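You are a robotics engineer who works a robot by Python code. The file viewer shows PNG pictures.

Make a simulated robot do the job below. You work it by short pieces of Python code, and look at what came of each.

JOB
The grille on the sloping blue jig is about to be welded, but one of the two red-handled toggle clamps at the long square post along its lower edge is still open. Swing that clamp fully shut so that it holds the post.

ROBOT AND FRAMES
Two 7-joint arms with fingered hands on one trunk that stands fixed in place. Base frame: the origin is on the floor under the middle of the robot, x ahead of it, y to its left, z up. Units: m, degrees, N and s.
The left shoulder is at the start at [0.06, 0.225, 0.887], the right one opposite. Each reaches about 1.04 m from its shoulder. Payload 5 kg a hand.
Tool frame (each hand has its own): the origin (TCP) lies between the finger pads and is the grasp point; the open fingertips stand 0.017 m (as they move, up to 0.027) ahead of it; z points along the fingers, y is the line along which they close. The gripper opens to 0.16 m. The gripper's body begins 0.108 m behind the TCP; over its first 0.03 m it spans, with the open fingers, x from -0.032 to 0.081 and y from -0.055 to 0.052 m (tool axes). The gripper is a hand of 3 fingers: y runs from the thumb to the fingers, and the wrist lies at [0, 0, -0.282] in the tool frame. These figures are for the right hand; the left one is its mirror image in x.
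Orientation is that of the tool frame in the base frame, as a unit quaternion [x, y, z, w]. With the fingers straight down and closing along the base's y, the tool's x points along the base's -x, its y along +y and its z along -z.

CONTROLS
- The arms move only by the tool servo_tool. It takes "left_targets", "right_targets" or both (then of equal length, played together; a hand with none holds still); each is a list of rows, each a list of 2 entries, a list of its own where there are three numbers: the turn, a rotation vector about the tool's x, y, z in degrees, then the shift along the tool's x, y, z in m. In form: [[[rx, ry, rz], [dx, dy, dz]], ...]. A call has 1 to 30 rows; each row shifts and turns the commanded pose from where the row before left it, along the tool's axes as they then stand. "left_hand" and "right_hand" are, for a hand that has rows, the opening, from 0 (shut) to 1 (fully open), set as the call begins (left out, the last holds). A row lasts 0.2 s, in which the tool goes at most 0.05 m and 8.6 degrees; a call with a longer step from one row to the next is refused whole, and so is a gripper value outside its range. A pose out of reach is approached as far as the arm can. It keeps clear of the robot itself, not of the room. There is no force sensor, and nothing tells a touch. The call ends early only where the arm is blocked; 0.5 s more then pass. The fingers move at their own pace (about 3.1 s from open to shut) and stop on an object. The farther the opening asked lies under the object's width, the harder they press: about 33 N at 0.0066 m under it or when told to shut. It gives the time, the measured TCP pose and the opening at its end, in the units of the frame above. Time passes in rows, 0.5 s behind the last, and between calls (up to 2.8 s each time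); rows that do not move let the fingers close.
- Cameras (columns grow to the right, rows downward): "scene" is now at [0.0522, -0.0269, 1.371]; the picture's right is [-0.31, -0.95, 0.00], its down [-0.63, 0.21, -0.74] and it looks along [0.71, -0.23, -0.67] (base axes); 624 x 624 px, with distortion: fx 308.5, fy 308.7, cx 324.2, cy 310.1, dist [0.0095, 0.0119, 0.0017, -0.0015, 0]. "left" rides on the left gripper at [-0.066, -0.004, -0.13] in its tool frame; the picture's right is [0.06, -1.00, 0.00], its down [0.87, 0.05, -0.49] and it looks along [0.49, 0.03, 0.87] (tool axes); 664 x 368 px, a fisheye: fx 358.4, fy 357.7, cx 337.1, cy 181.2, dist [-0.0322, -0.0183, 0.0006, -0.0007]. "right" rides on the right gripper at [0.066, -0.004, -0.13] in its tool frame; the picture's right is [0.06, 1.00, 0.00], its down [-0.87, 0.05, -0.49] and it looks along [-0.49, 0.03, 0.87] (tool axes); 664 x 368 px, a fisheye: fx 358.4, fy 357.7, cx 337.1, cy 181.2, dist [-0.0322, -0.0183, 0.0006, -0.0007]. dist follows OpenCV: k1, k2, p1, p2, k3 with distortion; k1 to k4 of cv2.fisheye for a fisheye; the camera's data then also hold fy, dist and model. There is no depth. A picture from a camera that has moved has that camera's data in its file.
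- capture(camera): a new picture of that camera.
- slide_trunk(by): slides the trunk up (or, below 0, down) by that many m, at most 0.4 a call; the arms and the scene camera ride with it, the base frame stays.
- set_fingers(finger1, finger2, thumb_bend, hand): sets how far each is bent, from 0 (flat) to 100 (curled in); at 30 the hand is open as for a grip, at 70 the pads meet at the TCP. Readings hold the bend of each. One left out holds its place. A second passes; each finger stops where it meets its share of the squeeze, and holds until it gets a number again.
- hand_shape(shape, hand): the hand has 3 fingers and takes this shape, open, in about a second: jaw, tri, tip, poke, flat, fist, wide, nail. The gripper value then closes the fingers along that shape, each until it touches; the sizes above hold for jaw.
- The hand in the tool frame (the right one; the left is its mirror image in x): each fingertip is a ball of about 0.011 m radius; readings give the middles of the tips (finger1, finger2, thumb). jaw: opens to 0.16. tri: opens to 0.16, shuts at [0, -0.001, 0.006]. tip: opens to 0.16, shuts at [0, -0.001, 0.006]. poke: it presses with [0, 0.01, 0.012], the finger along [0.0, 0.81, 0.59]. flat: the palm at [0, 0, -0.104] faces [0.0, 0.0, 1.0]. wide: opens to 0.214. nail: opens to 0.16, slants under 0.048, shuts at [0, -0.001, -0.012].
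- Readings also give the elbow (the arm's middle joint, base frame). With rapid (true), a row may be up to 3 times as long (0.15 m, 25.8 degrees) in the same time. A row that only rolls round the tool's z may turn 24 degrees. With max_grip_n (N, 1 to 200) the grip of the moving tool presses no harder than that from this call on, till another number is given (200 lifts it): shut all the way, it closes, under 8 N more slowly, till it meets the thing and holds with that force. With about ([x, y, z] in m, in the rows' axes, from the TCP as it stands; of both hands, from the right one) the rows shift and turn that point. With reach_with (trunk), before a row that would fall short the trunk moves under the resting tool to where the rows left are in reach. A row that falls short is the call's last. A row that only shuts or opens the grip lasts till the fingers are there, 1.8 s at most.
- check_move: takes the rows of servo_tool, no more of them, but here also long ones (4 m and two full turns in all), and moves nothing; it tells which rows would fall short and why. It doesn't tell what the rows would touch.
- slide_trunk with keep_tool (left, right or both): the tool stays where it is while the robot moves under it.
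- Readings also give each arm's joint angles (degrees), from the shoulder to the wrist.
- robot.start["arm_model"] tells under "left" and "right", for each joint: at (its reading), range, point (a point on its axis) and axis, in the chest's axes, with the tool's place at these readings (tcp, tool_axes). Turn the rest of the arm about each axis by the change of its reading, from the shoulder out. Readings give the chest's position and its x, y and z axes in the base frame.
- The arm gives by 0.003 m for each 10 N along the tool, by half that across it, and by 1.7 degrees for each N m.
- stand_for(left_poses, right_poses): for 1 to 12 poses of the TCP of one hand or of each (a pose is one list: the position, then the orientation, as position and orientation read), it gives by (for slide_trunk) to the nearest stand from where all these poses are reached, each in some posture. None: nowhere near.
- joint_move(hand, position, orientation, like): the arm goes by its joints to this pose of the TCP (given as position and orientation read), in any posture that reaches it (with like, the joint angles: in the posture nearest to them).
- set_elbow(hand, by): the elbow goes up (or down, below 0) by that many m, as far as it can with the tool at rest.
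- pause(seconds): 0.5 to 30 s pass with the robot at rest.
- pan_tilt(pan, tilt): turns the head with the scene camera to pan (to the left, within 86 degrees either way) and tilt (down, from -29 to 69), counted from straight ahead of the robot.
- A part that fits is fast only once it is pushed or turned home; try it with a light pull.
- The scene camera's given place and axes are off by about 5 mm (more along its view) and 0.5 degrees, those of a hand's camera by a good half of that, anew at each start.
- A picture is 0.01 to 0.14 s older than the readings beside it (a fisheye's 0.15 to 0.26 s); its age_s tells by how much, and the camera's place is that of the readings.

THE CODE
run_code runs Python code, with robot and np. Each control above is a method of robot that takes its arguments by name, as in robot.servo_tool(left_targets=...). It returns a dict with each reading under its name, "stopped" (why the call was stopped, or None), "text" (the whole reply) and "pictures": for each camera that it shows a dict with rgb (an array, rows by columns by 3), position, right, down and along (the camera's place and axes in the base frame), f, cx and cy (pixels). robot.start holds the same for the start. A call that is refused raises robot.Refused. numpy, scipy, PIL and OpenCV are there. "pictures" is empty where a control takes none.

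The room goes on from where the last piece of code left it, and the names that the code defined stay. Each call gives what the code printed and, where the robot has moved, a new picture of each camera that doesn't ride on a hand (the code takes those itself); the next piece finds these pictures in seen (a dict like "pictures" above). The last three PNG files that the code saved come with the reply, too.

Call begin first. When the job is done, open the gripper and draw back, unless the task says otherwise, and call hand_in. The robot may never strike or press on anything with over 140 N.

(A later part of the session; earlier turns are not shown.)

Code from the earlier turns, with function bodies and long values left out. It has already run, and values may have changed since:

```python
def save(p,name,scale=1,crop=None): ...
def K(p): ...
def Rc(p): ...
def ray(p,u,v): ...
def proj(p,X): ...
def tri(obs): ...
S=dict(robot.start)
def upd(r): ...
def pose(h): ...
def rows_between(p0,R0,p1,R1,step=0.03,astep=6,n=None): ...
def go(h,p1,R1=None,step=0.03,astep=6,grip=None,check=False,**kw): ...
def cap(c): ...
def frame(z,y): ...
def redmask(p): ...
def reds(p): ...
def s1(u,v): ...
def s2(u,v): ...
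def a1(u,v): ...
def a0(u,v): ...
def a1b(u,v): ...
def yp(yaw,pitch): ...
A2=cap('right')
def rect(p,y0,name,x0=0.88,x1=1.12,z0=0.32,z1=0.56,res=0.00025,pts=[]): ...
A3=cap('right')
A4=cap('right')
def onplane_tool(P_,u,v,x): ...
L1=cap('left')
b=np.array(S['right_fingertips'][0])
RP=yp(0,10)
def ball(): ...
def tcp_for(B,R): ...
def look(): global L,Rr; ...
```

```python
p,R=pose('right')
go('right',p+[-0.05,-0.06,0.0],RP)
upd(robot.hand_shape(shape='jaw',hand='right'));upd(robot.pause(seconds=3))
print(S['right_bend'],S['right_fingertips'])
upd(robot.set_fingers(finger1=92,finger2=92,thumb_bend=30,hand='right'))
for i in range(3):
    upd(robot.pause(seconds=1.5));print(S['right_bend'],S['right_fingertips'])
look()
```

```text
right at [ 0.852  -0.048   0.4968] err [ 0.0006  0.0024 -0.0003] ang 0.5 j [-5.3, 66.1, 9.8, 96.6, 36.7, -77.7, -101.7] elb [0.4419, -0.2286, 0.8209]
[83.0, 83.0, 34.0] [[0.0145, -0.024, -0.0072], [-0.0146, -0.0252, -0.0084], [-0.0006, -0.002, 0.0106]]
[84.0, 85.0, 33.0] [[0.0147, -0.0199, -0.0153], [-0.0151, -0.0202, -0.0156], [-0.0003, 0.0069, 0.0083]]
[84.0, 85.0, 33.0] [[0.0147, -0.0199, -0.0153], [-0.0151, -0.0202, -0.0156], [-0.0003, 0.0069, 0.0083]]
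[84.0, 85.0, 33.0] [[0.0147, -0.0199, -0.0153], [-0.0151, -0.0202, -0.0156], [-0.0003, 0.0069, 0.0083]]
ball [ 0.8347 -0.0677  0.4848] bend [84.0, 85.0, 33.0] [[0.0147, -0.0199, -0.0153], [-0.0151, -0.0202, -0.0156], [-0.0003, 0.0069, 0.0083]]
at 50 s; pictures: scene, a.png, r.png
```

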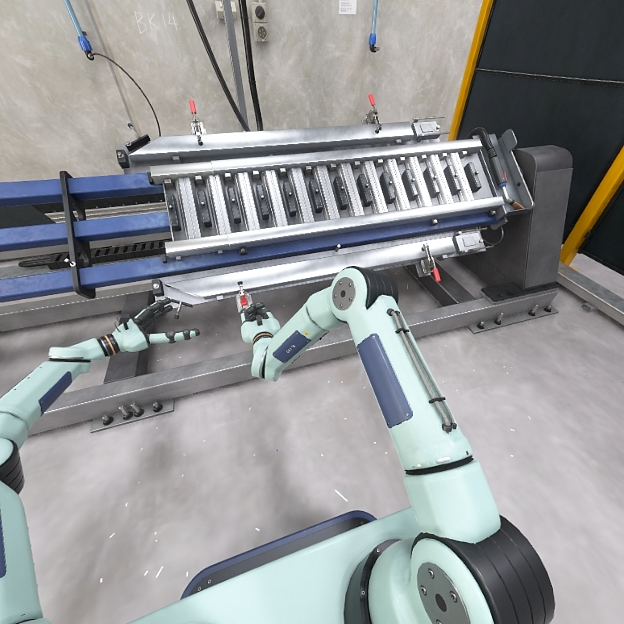

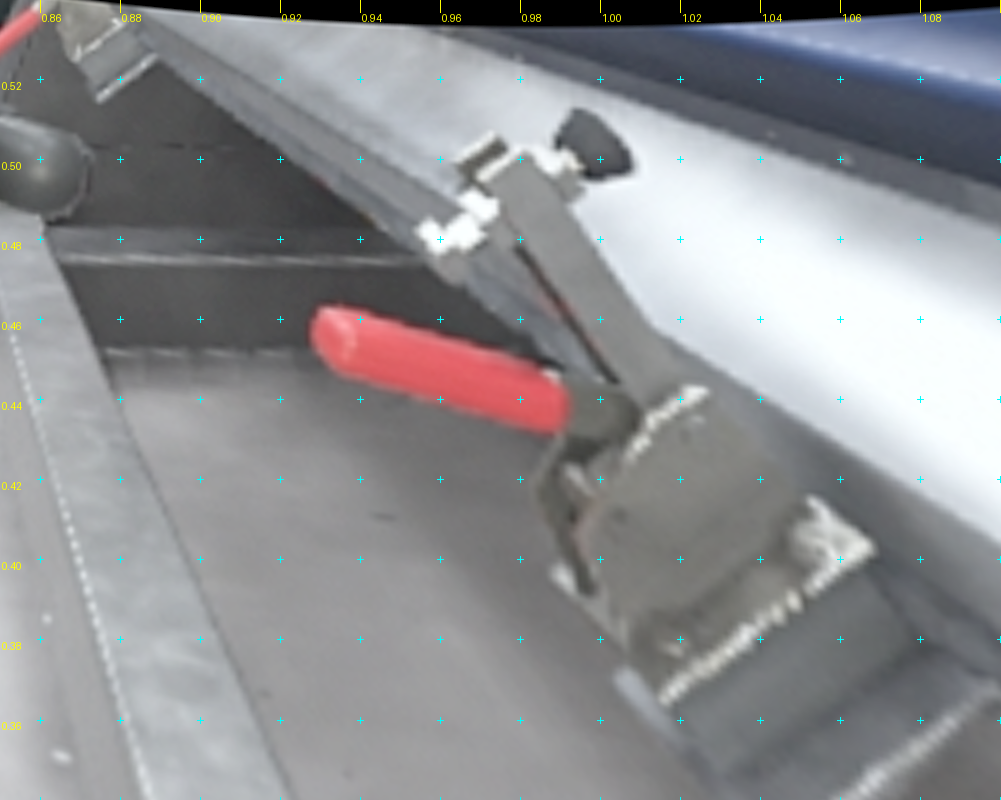

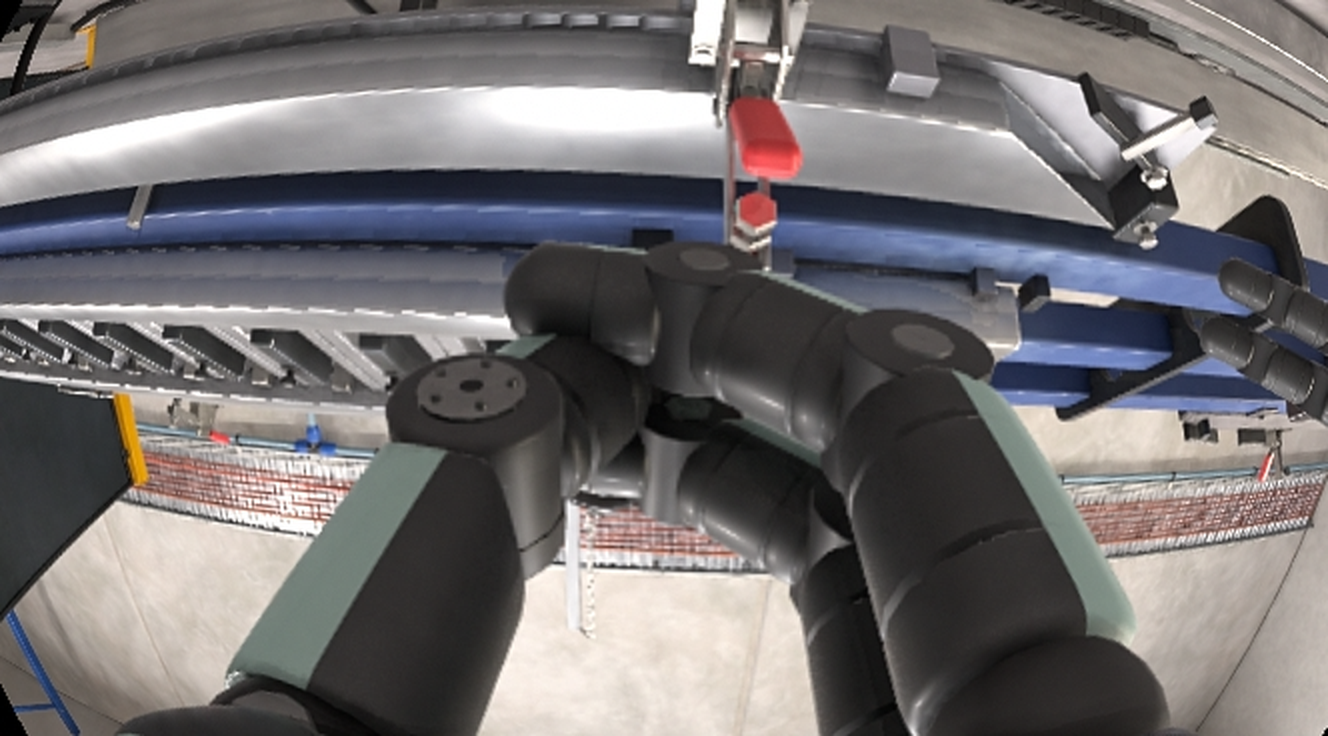

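```python
def st(): print(S['right_shape'],S['right_width'],S['right_bend'],S['right_fingertips'])
r=upd(robot.set_fingers(thumb_bend=0,hand='right'));st();print(r['text'][:200])
upd(robot.pause(seconds=2));st()
save(cap('right'),'r.png',2)
```

```text
fingers 0.0232 [84.0, 85.0, 33.0] [[0.0147, -0.0199, -0.0153], [-0.0148, -0.0203, -0.0169], [0.0003, 0.0091, 0.006]]
time_s: 51.2
left_position: [0.8746, 0.187, 0.4982]
left_orientation: [0.39, 0.644, -0.341, 0.563]
left_width: 0.16
left_shape: jaw
left_bend: [30.0, 30.0, 30.0]
left_fingertips: [[-0.0149, 0.0899, 0.
fingers 0.0232 [84.0, 85.0, 33.0] [[0.0147, -0.0199, -0.0153], [-0.0148, -0.0203, -0.0169], [0.0003, 0.0091, 0.006]]
at 53 s; pictures: scene, r.png
```

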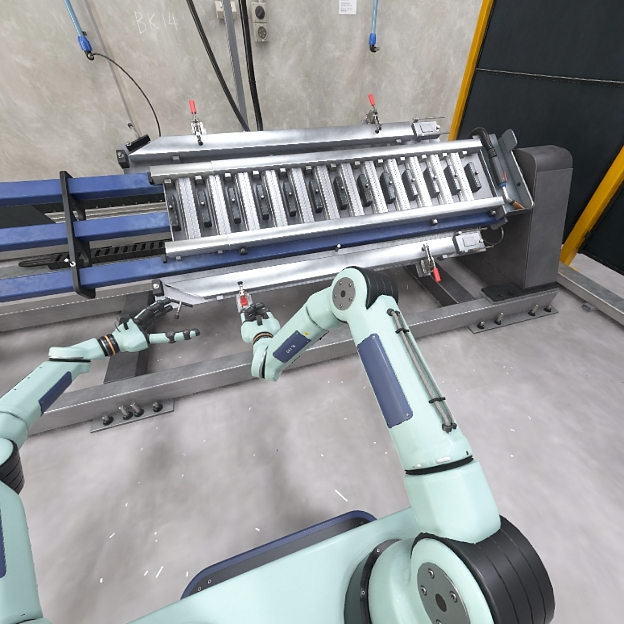

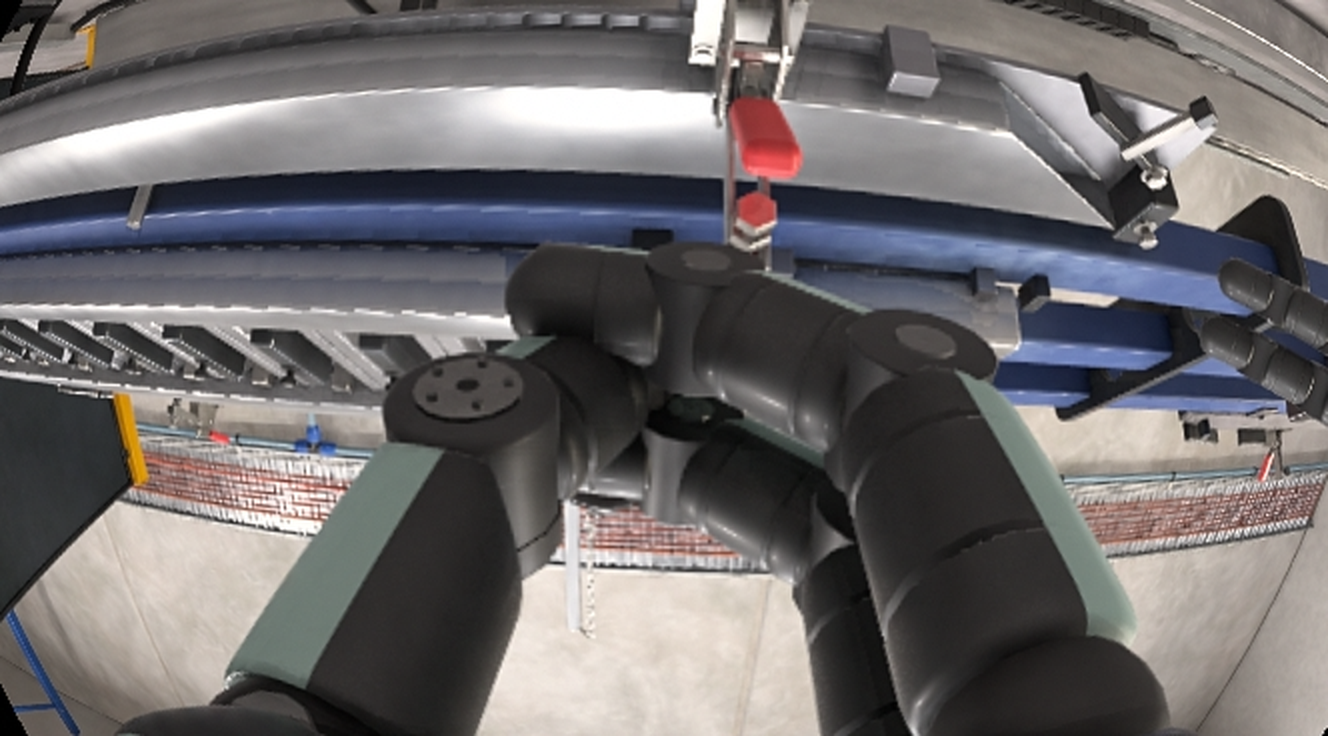

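```python
upd(robot.hand_shape(shape='jaw',hand='right'));st()
upd(robot.servo_tool(right_targets=[[[0,0,0],[0,0,0]]]*10,right_hand=1.0));st()
for i in range(5):
    upd(robot.pause(seconds=3));st()
save(cap('right'),'r.png',2)
```

```text
jaw 0.0 [85.0, 85.0, 88.0] [[0.0148, -0.0209, -0.0159], [-0.0151, -0.0222, -0.0176], [0.0007, 0.0103, -0.0078]]
jaw 0.0281 [30.0, 85.0, 71.0] [[0.0154, 0.0895, 0.0069], [-0.0149, -0.0301, -0.008], [-0.0006, -0.0132, 0.0123]]
jaw 0.0281 [30.0, 85.0, 71.0] [[0.0154, 0.0895, 0.0069], [-0.0156, -0.0302, -0.0088], [-0.0003, -0.0134, 0.0123]]
jaw 0.0281 [30.0, 85.0, 71.0] [[0.0154, 0.0895, 0.0069], [-0.0156, -0.0302, -0.0088], [-0.0003, -0.0134, 0.0123]]
jaw 0.0281 [30.0, 85.0, 71.0] [[0.0154, 0.0895, 0.0069], [-0.0156, -0.0302, -0.0088], [-0.0003, -0.0134, 0.0123]]
jaw 0.0281 [30.0, 85.0, 71.0] [[0.0154, 0.0895, 0.0069], [-0.0156, -0.0302, -0.0088], [-0.0003, -0.0134, 0.0123]]
jaw 0.0281 [30.0, 85.0, 71.0] [[0.0154, 0.0895, 0.0069], [-0.0156, -0.0302, -0.0088], [-0.0003, -0.0134, 0.0123]]
at 72 s; pictures: scene, r.png
```

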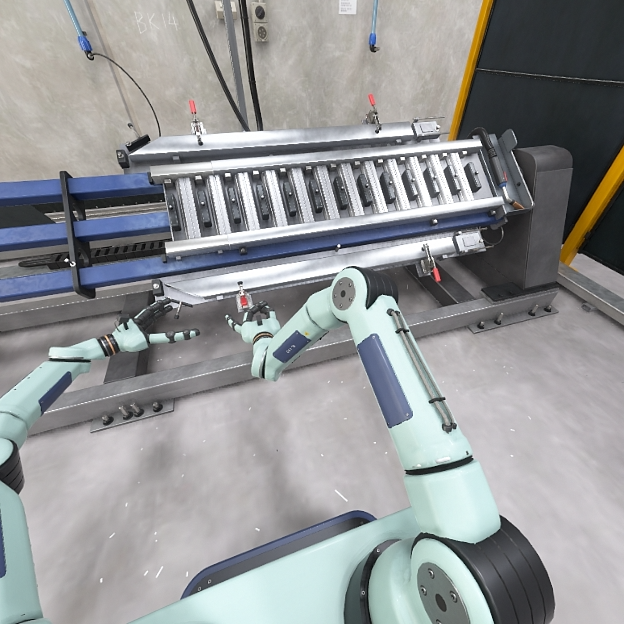

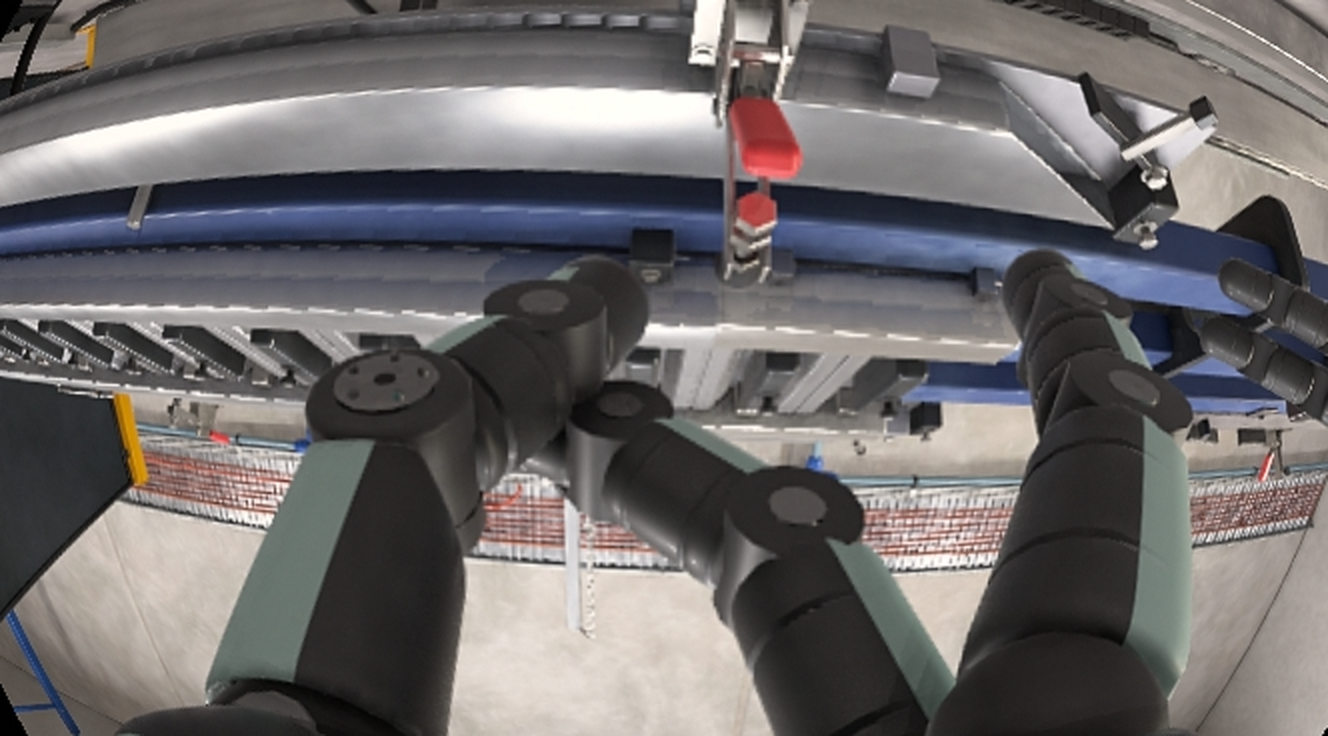

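```python
upd(robot.set_fingers(thumb_bend=100,hand='right'));st()
upd(robot.pause(seconds=1));st()
upd(robot.set_fingers(finger2=30,hand='right'));st()
upd(robot.pause(seconds=2));st()
```

```text
fingers 0.0552 [30.0, 31.0, 85.0] [[0.0154, 0.0895, 0.0069], [-0.0147, 0.0873, 0.0074], [-0.0003, 0.0278, -0.0221]]
fingers 0.0637 [30.0, 31.0, 100.0] [[0.0154, 0.0895, 0.0069], [-0.0147, 0.0873, 0.0074], [-0.001, 0.0328, -0.0448]]
fingers 0.0628 [30.0, 30.0, 100.0] [[0.0154, 0.0895, 0.0069], [-0.0142, 0.0905, 0.0069], [0.0003, 0.0334, -0.043]]
fingers 0.0628 [30.0, 30.0, 99.0] [[0.0154, 0.0895, 0.0069], [-0.0142, 0.0905, 0.0069], [0.0003, 0.0334, -0.043]]
at 80 s; pictures: scene
```

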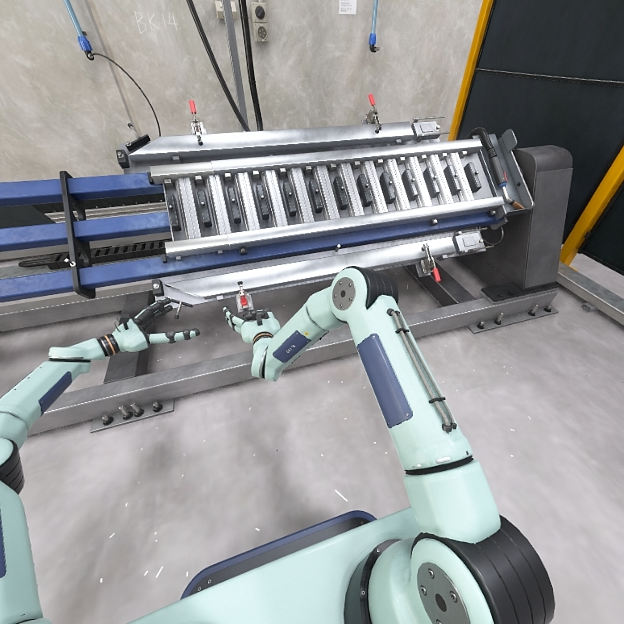

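```python
upd(robot.set_fingers(thumb_bend=30,hand='right'));upd(robot.pause(seconds=3));st()
if S['right_bend'][2]<35:
    upd(robot.set_fingers(finger1=88,finger2=88,hand='right'));upd(robot.pause(seconds=3));st()
    upd(robot.pause(seconds=1));st()
look()
```

```text
fingers 0.1674 [30.0, 30.0, 30.0] [[0.0154, 0.0895, 0.0069], [-0.0142, 0.0905, 0.0069], [-0.0004, -0.0922, 0.0056]]
fingers 0.0656 [88.0, 88.0, 24.0] [[0.0153, -0.0192, -0.0261], [-0.0148, -0.0195, -0.026], [-0.0004, -0.0922, 0.0056]]
fingers 0.0656 [88.0, 88.0, 24.0] [[0.0153, -0.0192, -0.0261], [-0.0148, -0.0195, -0.026], [-0.0004, -0.0922, 0.0056]]
ball [ 0.8239 -0.0671  0.486 ] bend [88.0, 88.0, 24.0] [[0.0153, -0.0192, -0.0261], [-0.0148, -0.0195, -0.026], [-0.0004, -0.0922, 0.0056]]
at 89 s; pictures: scene, a.png, r.png
```

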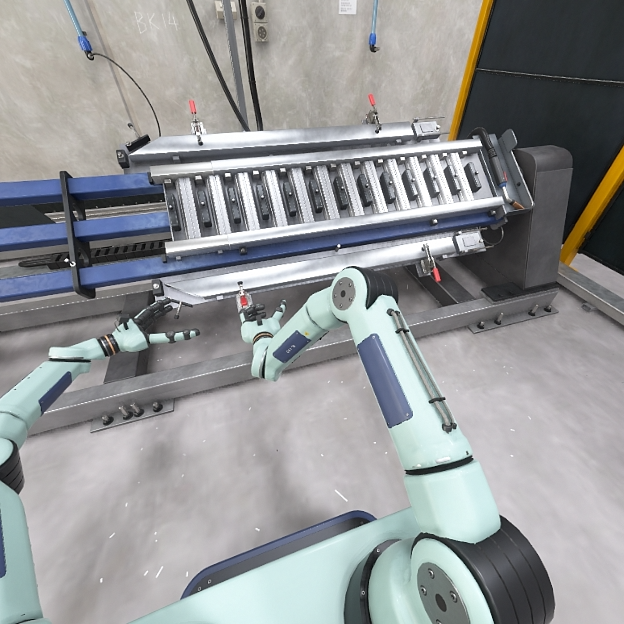

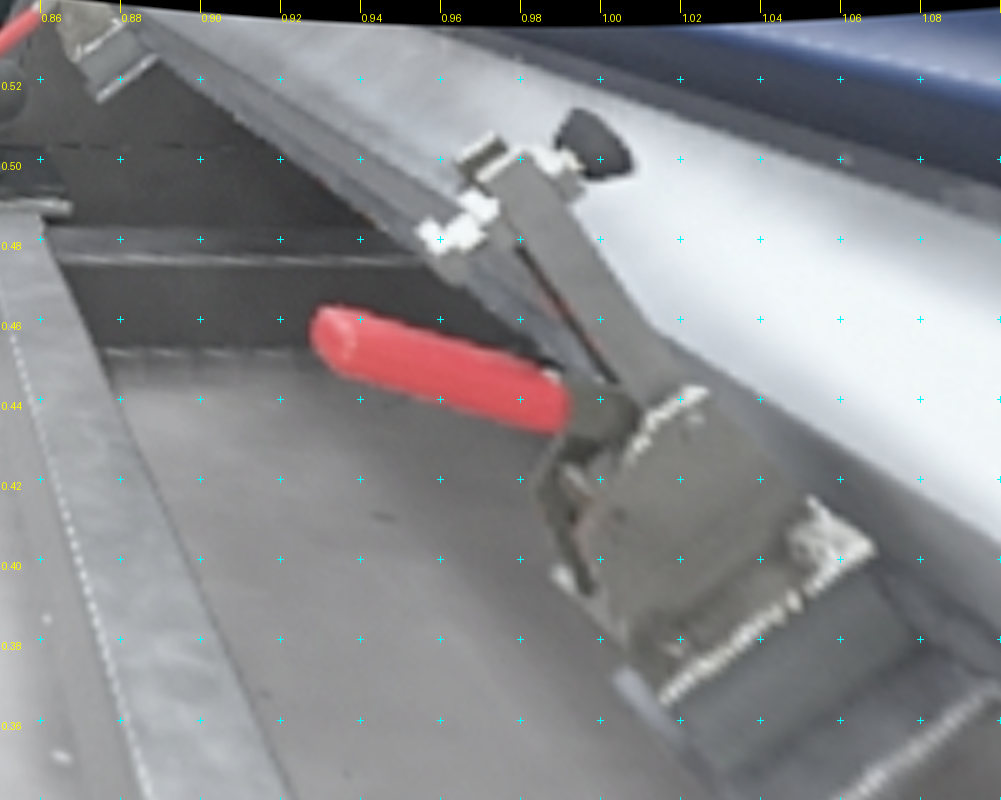

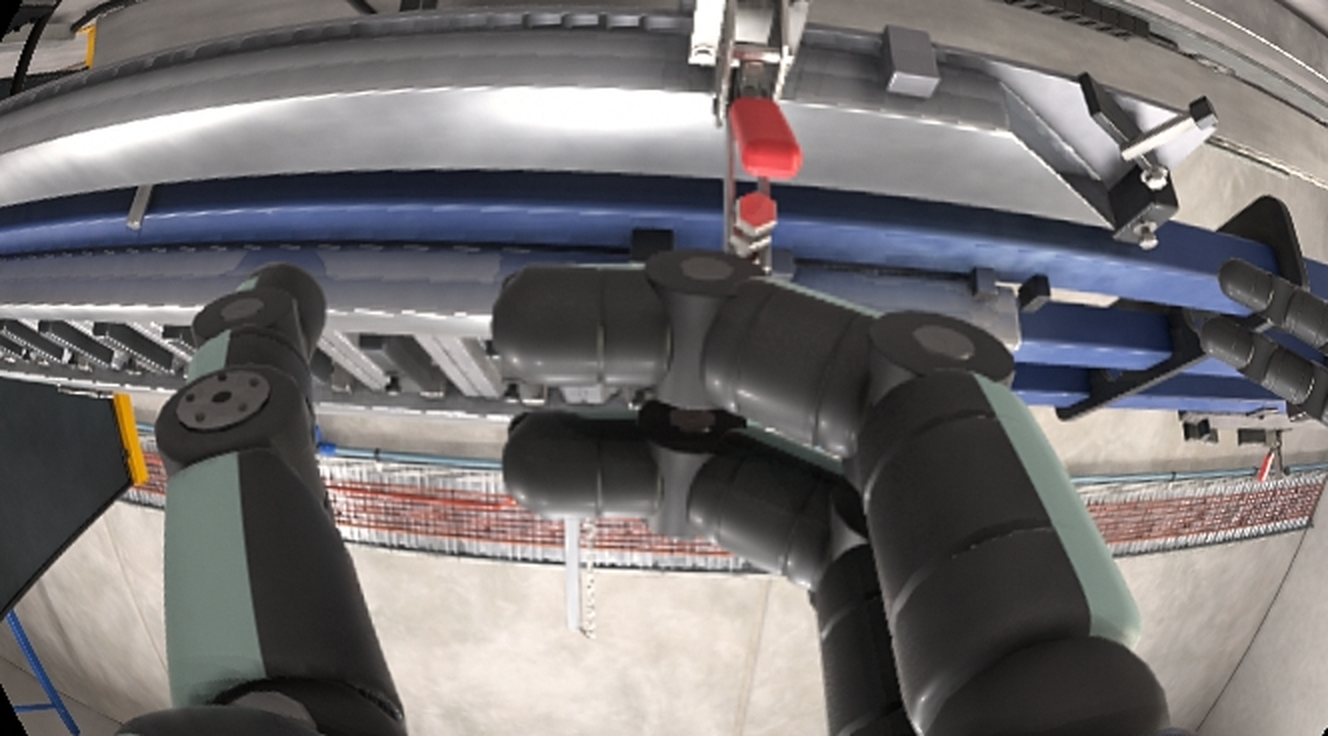

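```python
b=np.array([0.015,-0.009,-0.026])
def ball():
    p,R=pose('right');return p+R.apply(b)
go('right',tcp_for([0.905,-0.021,0.487],RP),RP,step=0.02)
upd(robot.pause(seconds=0.5));look();print(reds(Rr))
```

```text
right at [ 0.9333 -0.0122  0.4972] err [ 0.0001 -0.0002 -0.0001] ang 0.26 j [-9.4, 74.0, 8.3, 74.6, 37.3, -61.9, -112.0] elb [0.4509, -0.1845, 0.7794]
ball [ 0.9049 -0.0213  0.4869] bend [88.0, 88.0, 24.0] [[0.0153, -0.0192, -0.0261], [-0.0148, -0.0195, -0.026], [-0.0004, -0.0922, 0.0056]]
[(np.float64(330.9), np.float64(72.7), 2371, np.int64(306), np.int64(353), np.int64(42), np.int64(104)), (np.float64(326.3), np.float64(120.5), 395, np.int64(315), np.int64(341), np.int64(111), np.int64(131)), (np.float64(63.2), np.float64(230.7), 189, np.int64(56), np.int64(81), np.int64(212), np.int64(247)), (np.float64(641.1), np.float64(245.9), 36, np.int64(638), np.int64(644), np.int64(239), np.int64(252)), (np.float64(220.5), np.float64(256.5), 230, np.int64(172), np.int64(257), np.int64(251), np.int64(261))]
at 91 s; pictures: scene, a.png, r.png
```

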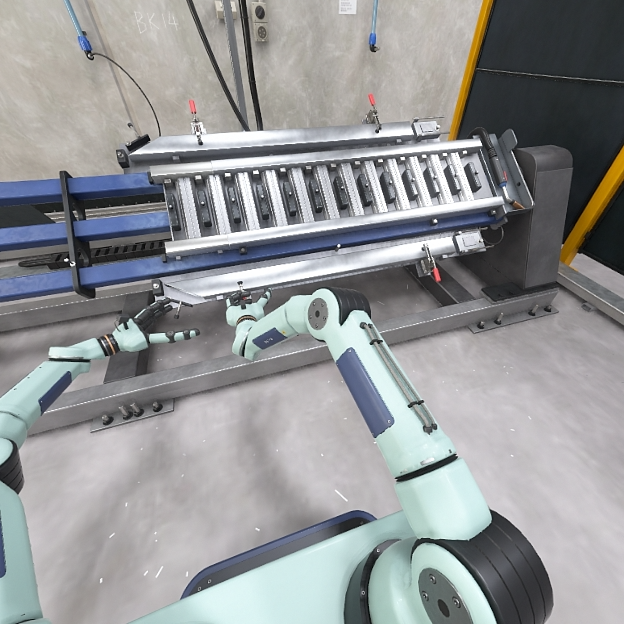

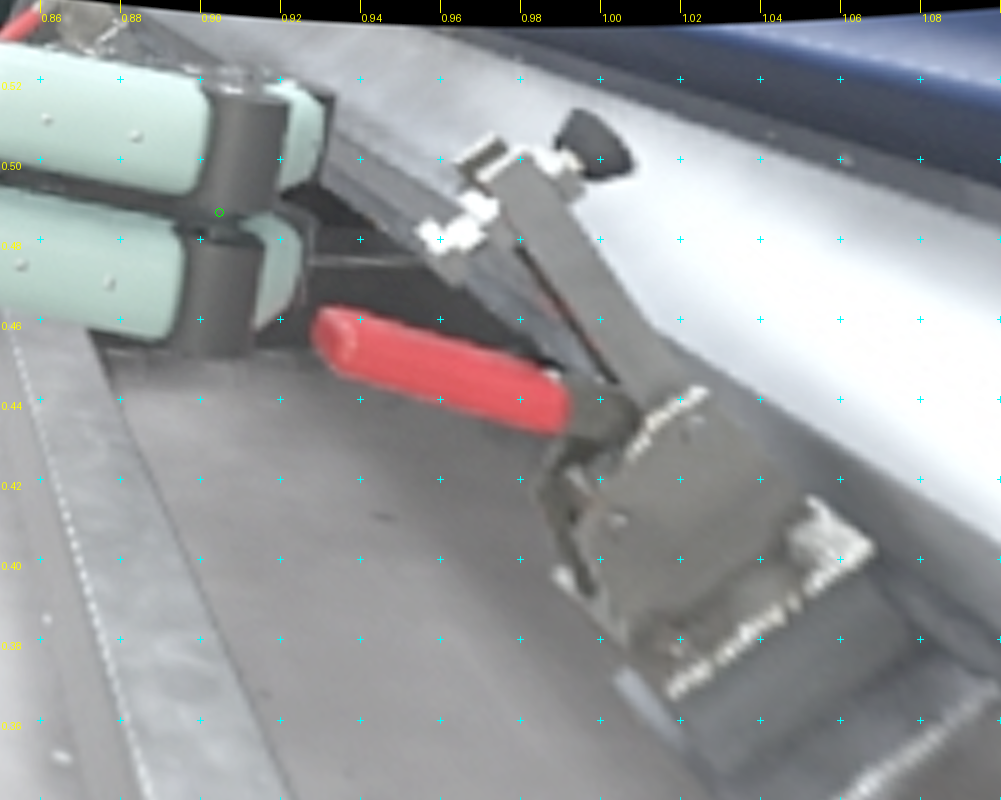

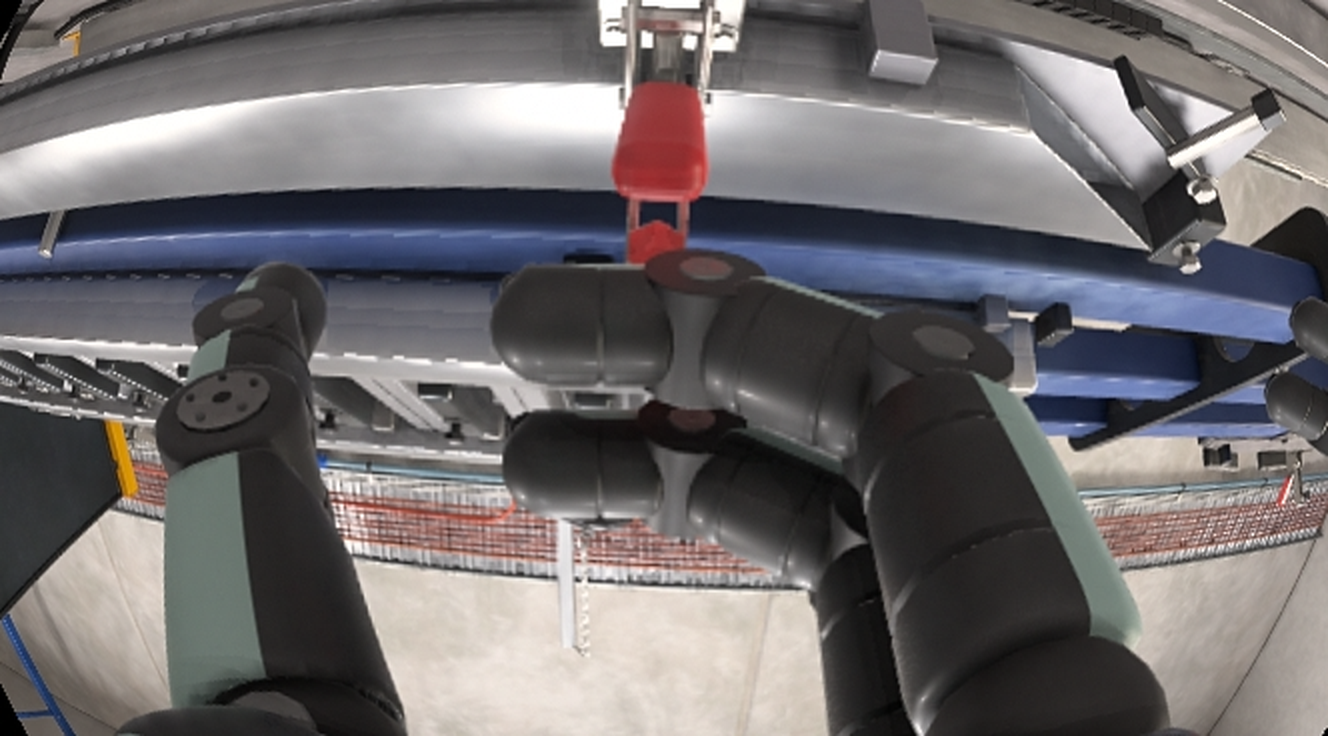

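```python
p,R=pose('right')
print('tip ball px',proj(Rr,p+R.apply(S['right_fingertips'][0])),'bar px',proj(Rr,ball()))
o,d=ray(Rr,329.7,89);print(o+d*(0.927-o[0])/d[0])
print(tri([(Rr,329.7,89),(A2,305+905/7-.5,45+655/7-.5)]),tri([(Rr,329.7,89),(A4,336,95)]))
go('right',tcp_for([0.920,-0.018,0.490],RP),RP,step=0.005)
go('right',tcp_for([0.931,-0.018,0.487],RP),RP,step=0.005)
upd(robot.pause(seconds=0.5));look()
```

```text
tip ball px [[276.11206822 161.79545584]] bar px [[307.91486185 164.08108277]]
[ 0.927      -0.01588625  0.46455821]
(array([ 0.93582553, -0.01585217,  0.46555438]), [0.0003, 0.0003]) (array([ 0.92592459, -0.01786929,  0.46442596]), [0.002, 0.002])
right at [ 0.9487 -0.0113  0.5003] err [ 0.0005 -0.0023  0.    ] ang 0.32 j [-9.7, 75.0, 7.6, 70.8, 36.4, -58.1, -113.6] elb [0.4513, -0.1806, 0.7732]
right at [ 0.9608 -0.0083  0.4976] err [0.0016 0.0007 0.0003] ang 0.18 j [-10.2, 76.8, 7.1, 66.9, 37.2, -56.0, -115.2] elb [0.4519, -0.1728, 0.7643]
ball [ 0.9323 -0.0171  0.4872] bend [88.0, 88.0, 24.0] [[0.0153, -0.0192, -0.0261], [-0.0148, -0.0195, -0.026], [-0.0004, -0.0922, 0.0056]]
at 94 s; pictures: scene, a.png, r.png
```

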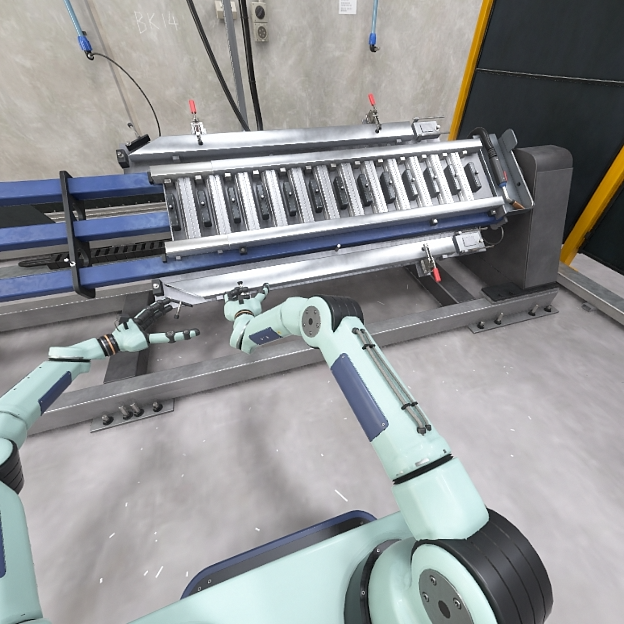

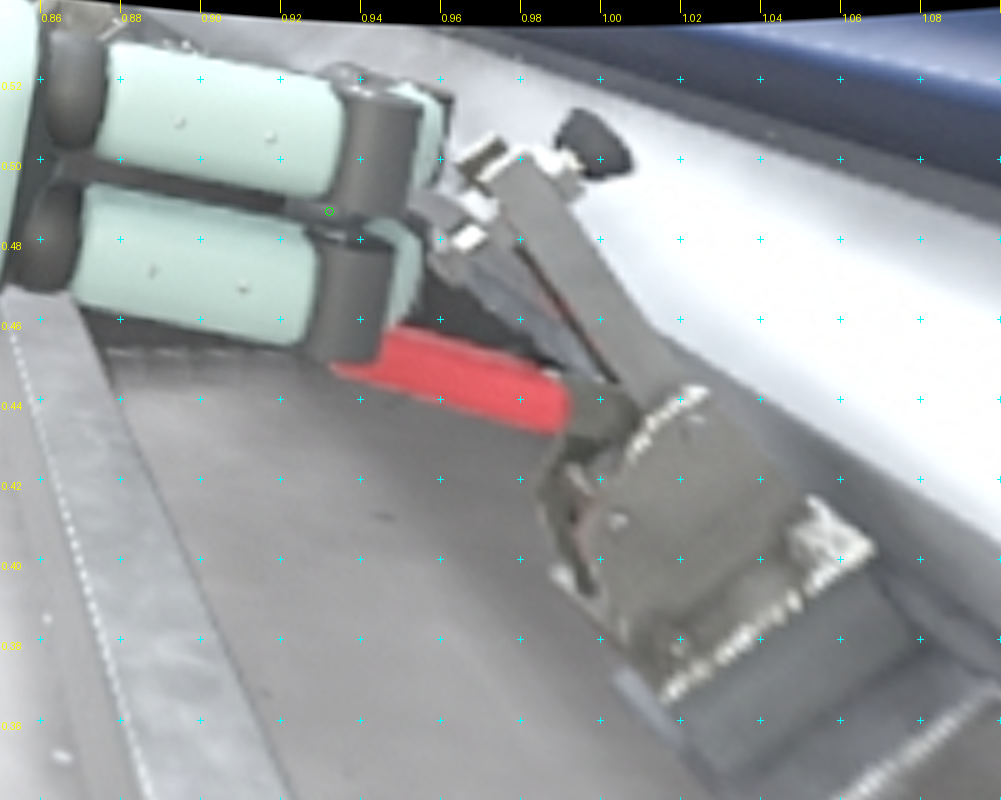

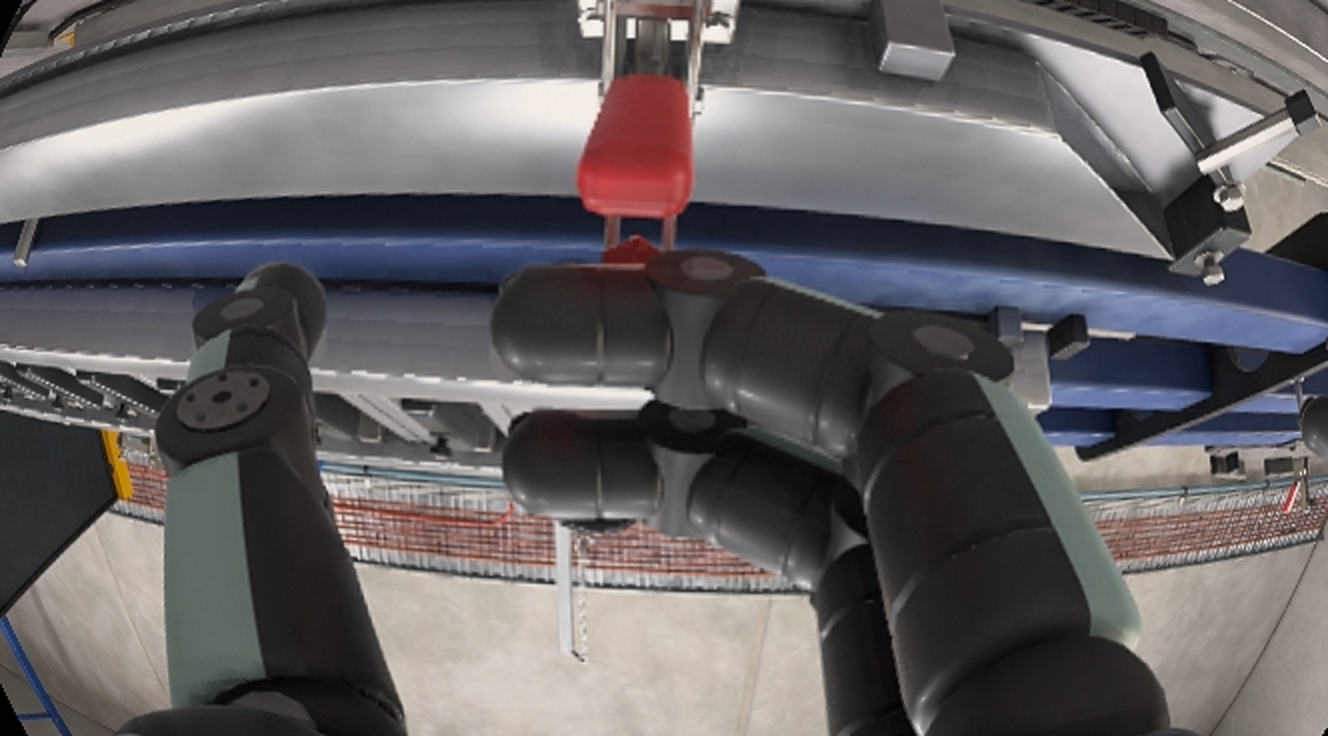

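```python
cmd=ball().copy()
def path(pts,step=0.003):
    # pts: contact-bar positions; rows are built from the commanded position
    global cmd
    p,R=pose('right');rows=[]
    for q in pts:
        q=np.array(q,float);n=int(max(1,np.ceil(np.linalg.norm(q-cmd)/step)))
        rows+=[[[0,0,0],RP.inv().apply((q-cmd)/n).tolist()]]*n;cmd=q
    r=upd(robot.servo_tool(right_targets=rows))
    print('stopped',r['stopped'],'cmd',cmd.round(4),'meas',ball().round(4),'diff',(ball()-cmd).round(4),'ang',np.degrees((RP.inv()*pose('right')[1]).as_rotvec()).round(2))
path([[0.936,-0.016,0.482],[0.938,-0.0155,0.474],[0.936,-0.0155,0.462]])
upd(robot.pause(seconds=0.5));look()
```

```text
stopped None cmd [ 0.936  -0.0155  0.462 ] meas [ 0.9358 -0.0162  0.462 ] diff [-0.0002 -0.0007  0.    ] ang [0.07 0.23 0.09]
ball [ 0.9359 -0.0163  0.4622] bend [88.0, 88.0, 24.0] [[0.015, -0.019, -0.0265], [-0.0148, -0.0195, -0.026], [-0.0004, -0.0922, 0.0056]]
at 97 s; pictures: scene, a.png, r.png
```

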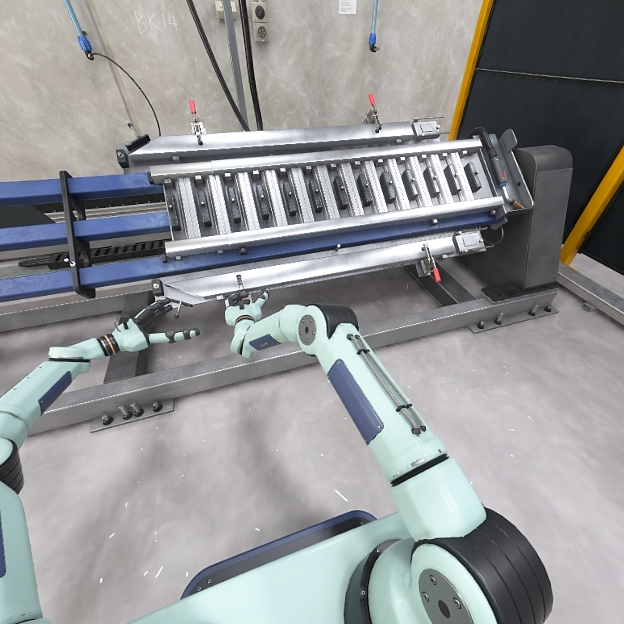

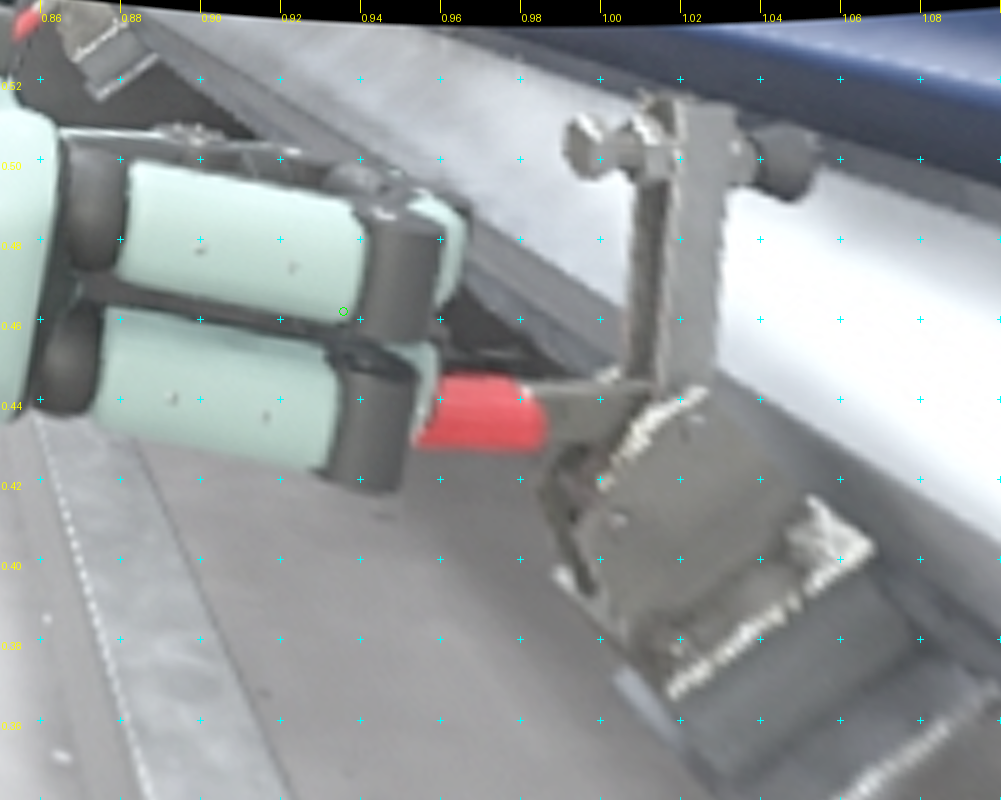

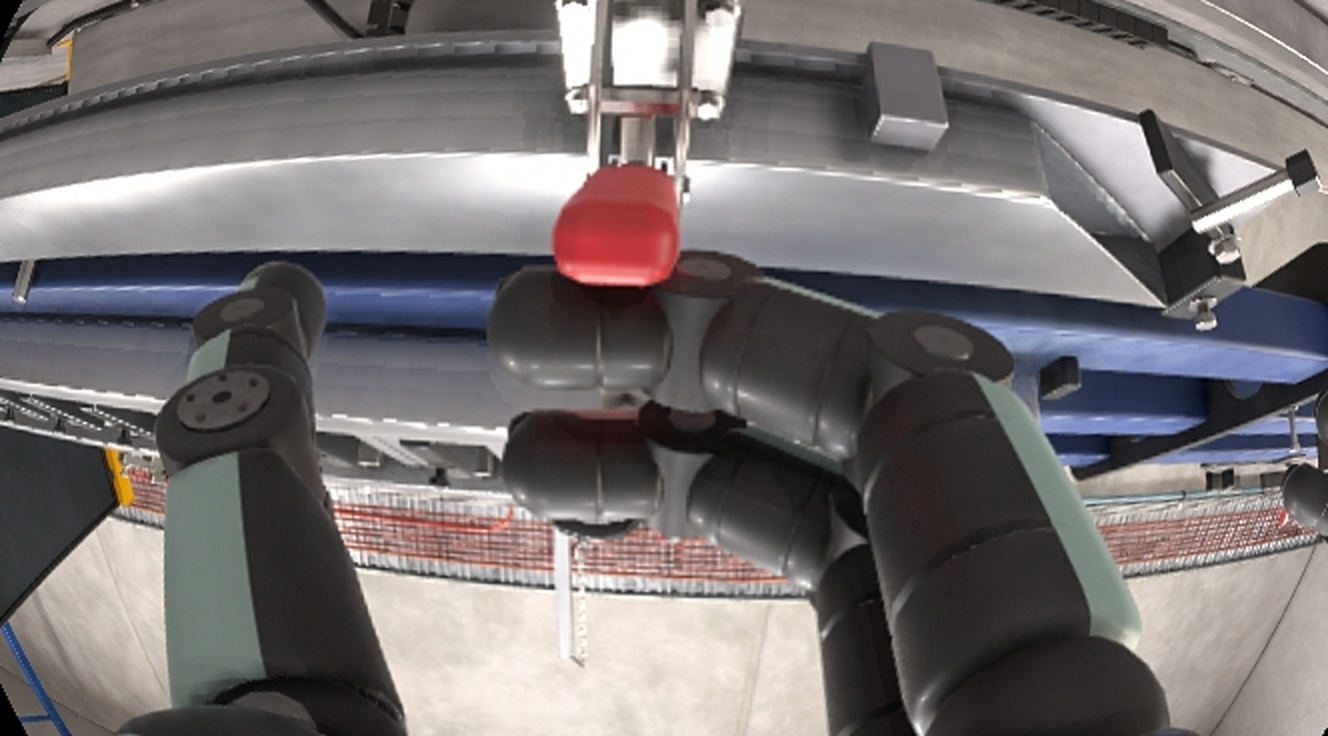

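```python
path([[0.932,-0.0155,0.449],[0.929,-0.0155,0.436]])
upd(robot.pause(seconds=0.5));look()
```

```text
stopped None cmd [ 0.929  -0.0155  0.436 ] meas [ 0.928  -0.0153  0.4354] diff [-0.001   0.0002 -0.0006] ang [0.07 0.23 0.09]
ball [ 0.9282 -0.0155  0.4356] bend [88.0, 88.0, 24.0] [[0.0149, -0.0207, -0.0273], [-0.0148, -0.0195, -0.026], [-0.0004, -0.0922, 0.0056]]
at 100 s; pictures: scene, a.png, r.png
```

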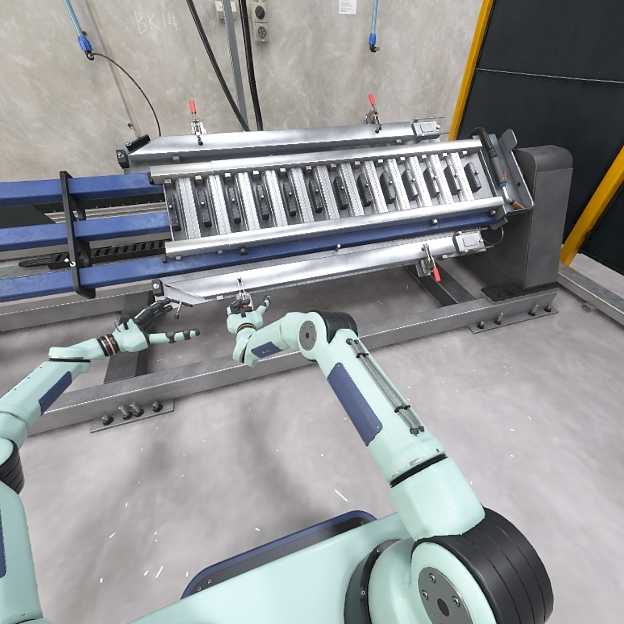

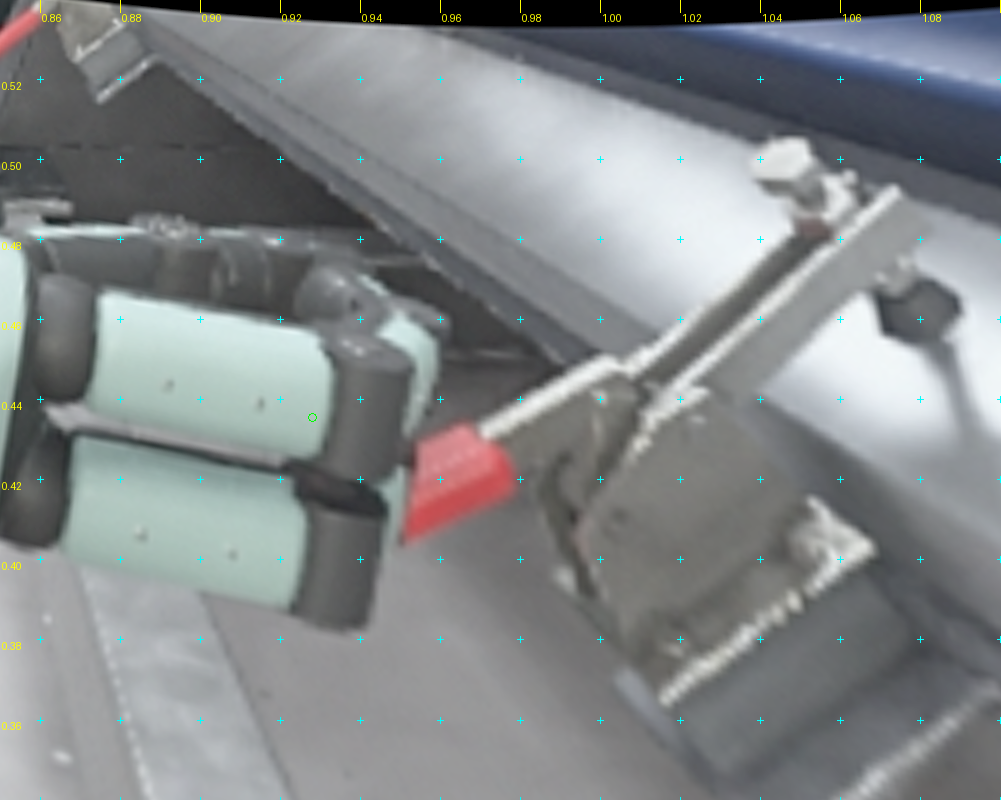

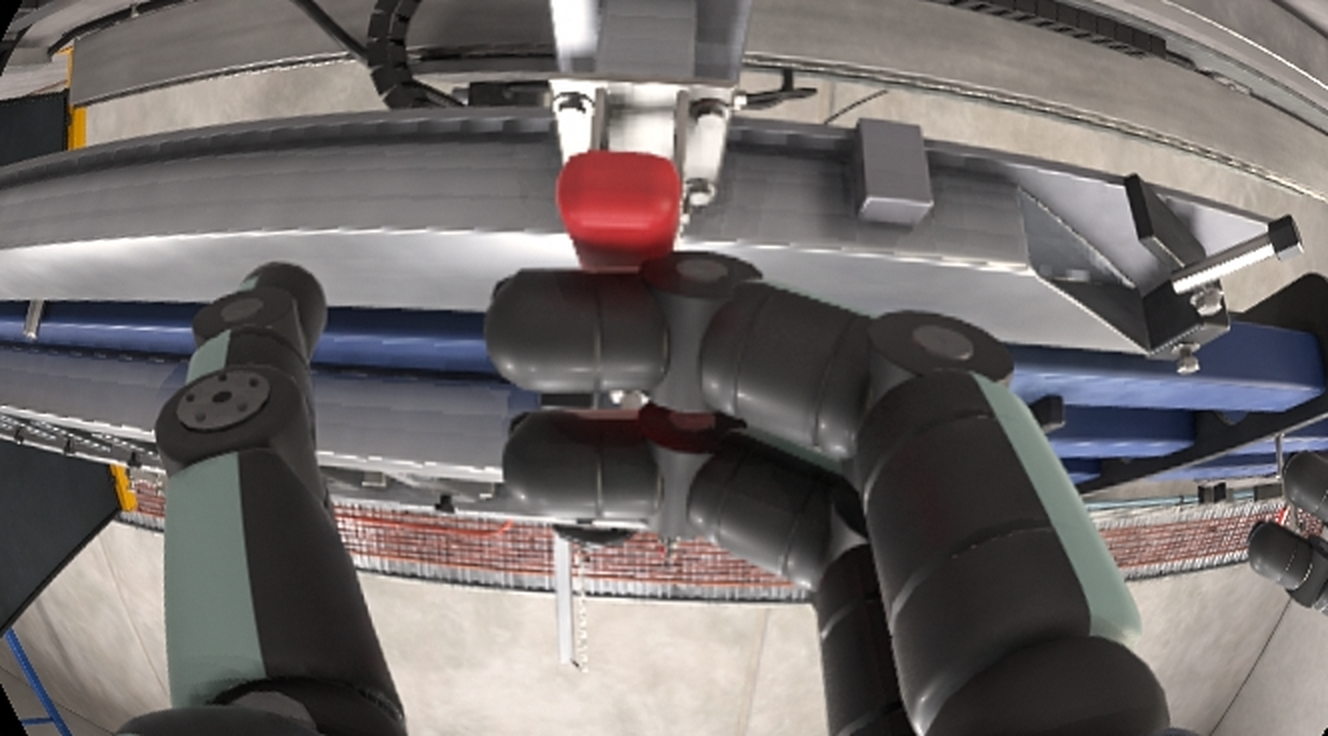

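```python
path([[0.928,-0.0155,0.425]],step=0.002)
upd(robot.pause(seconds=0.5));look()
```

```text
stopped None cmd [ 0.928  -0.0155  0.425 ] meas [ 0.9267 -0.0165  0.4246] diff [-0.0013 -0.001  -0.0004] ang [0.07 0.14 0.09]
ball [ 0.9268 -0.0165  0.4246] bend [88.0, 88.0, 24.0] [[0.0151, -0.02, -0.0258], [-0.0148, -0.0195, -0.026], [-0.0004, -0.0922, 0.0056]]
at 102 s; pictures: scene, a.png, r.png
```

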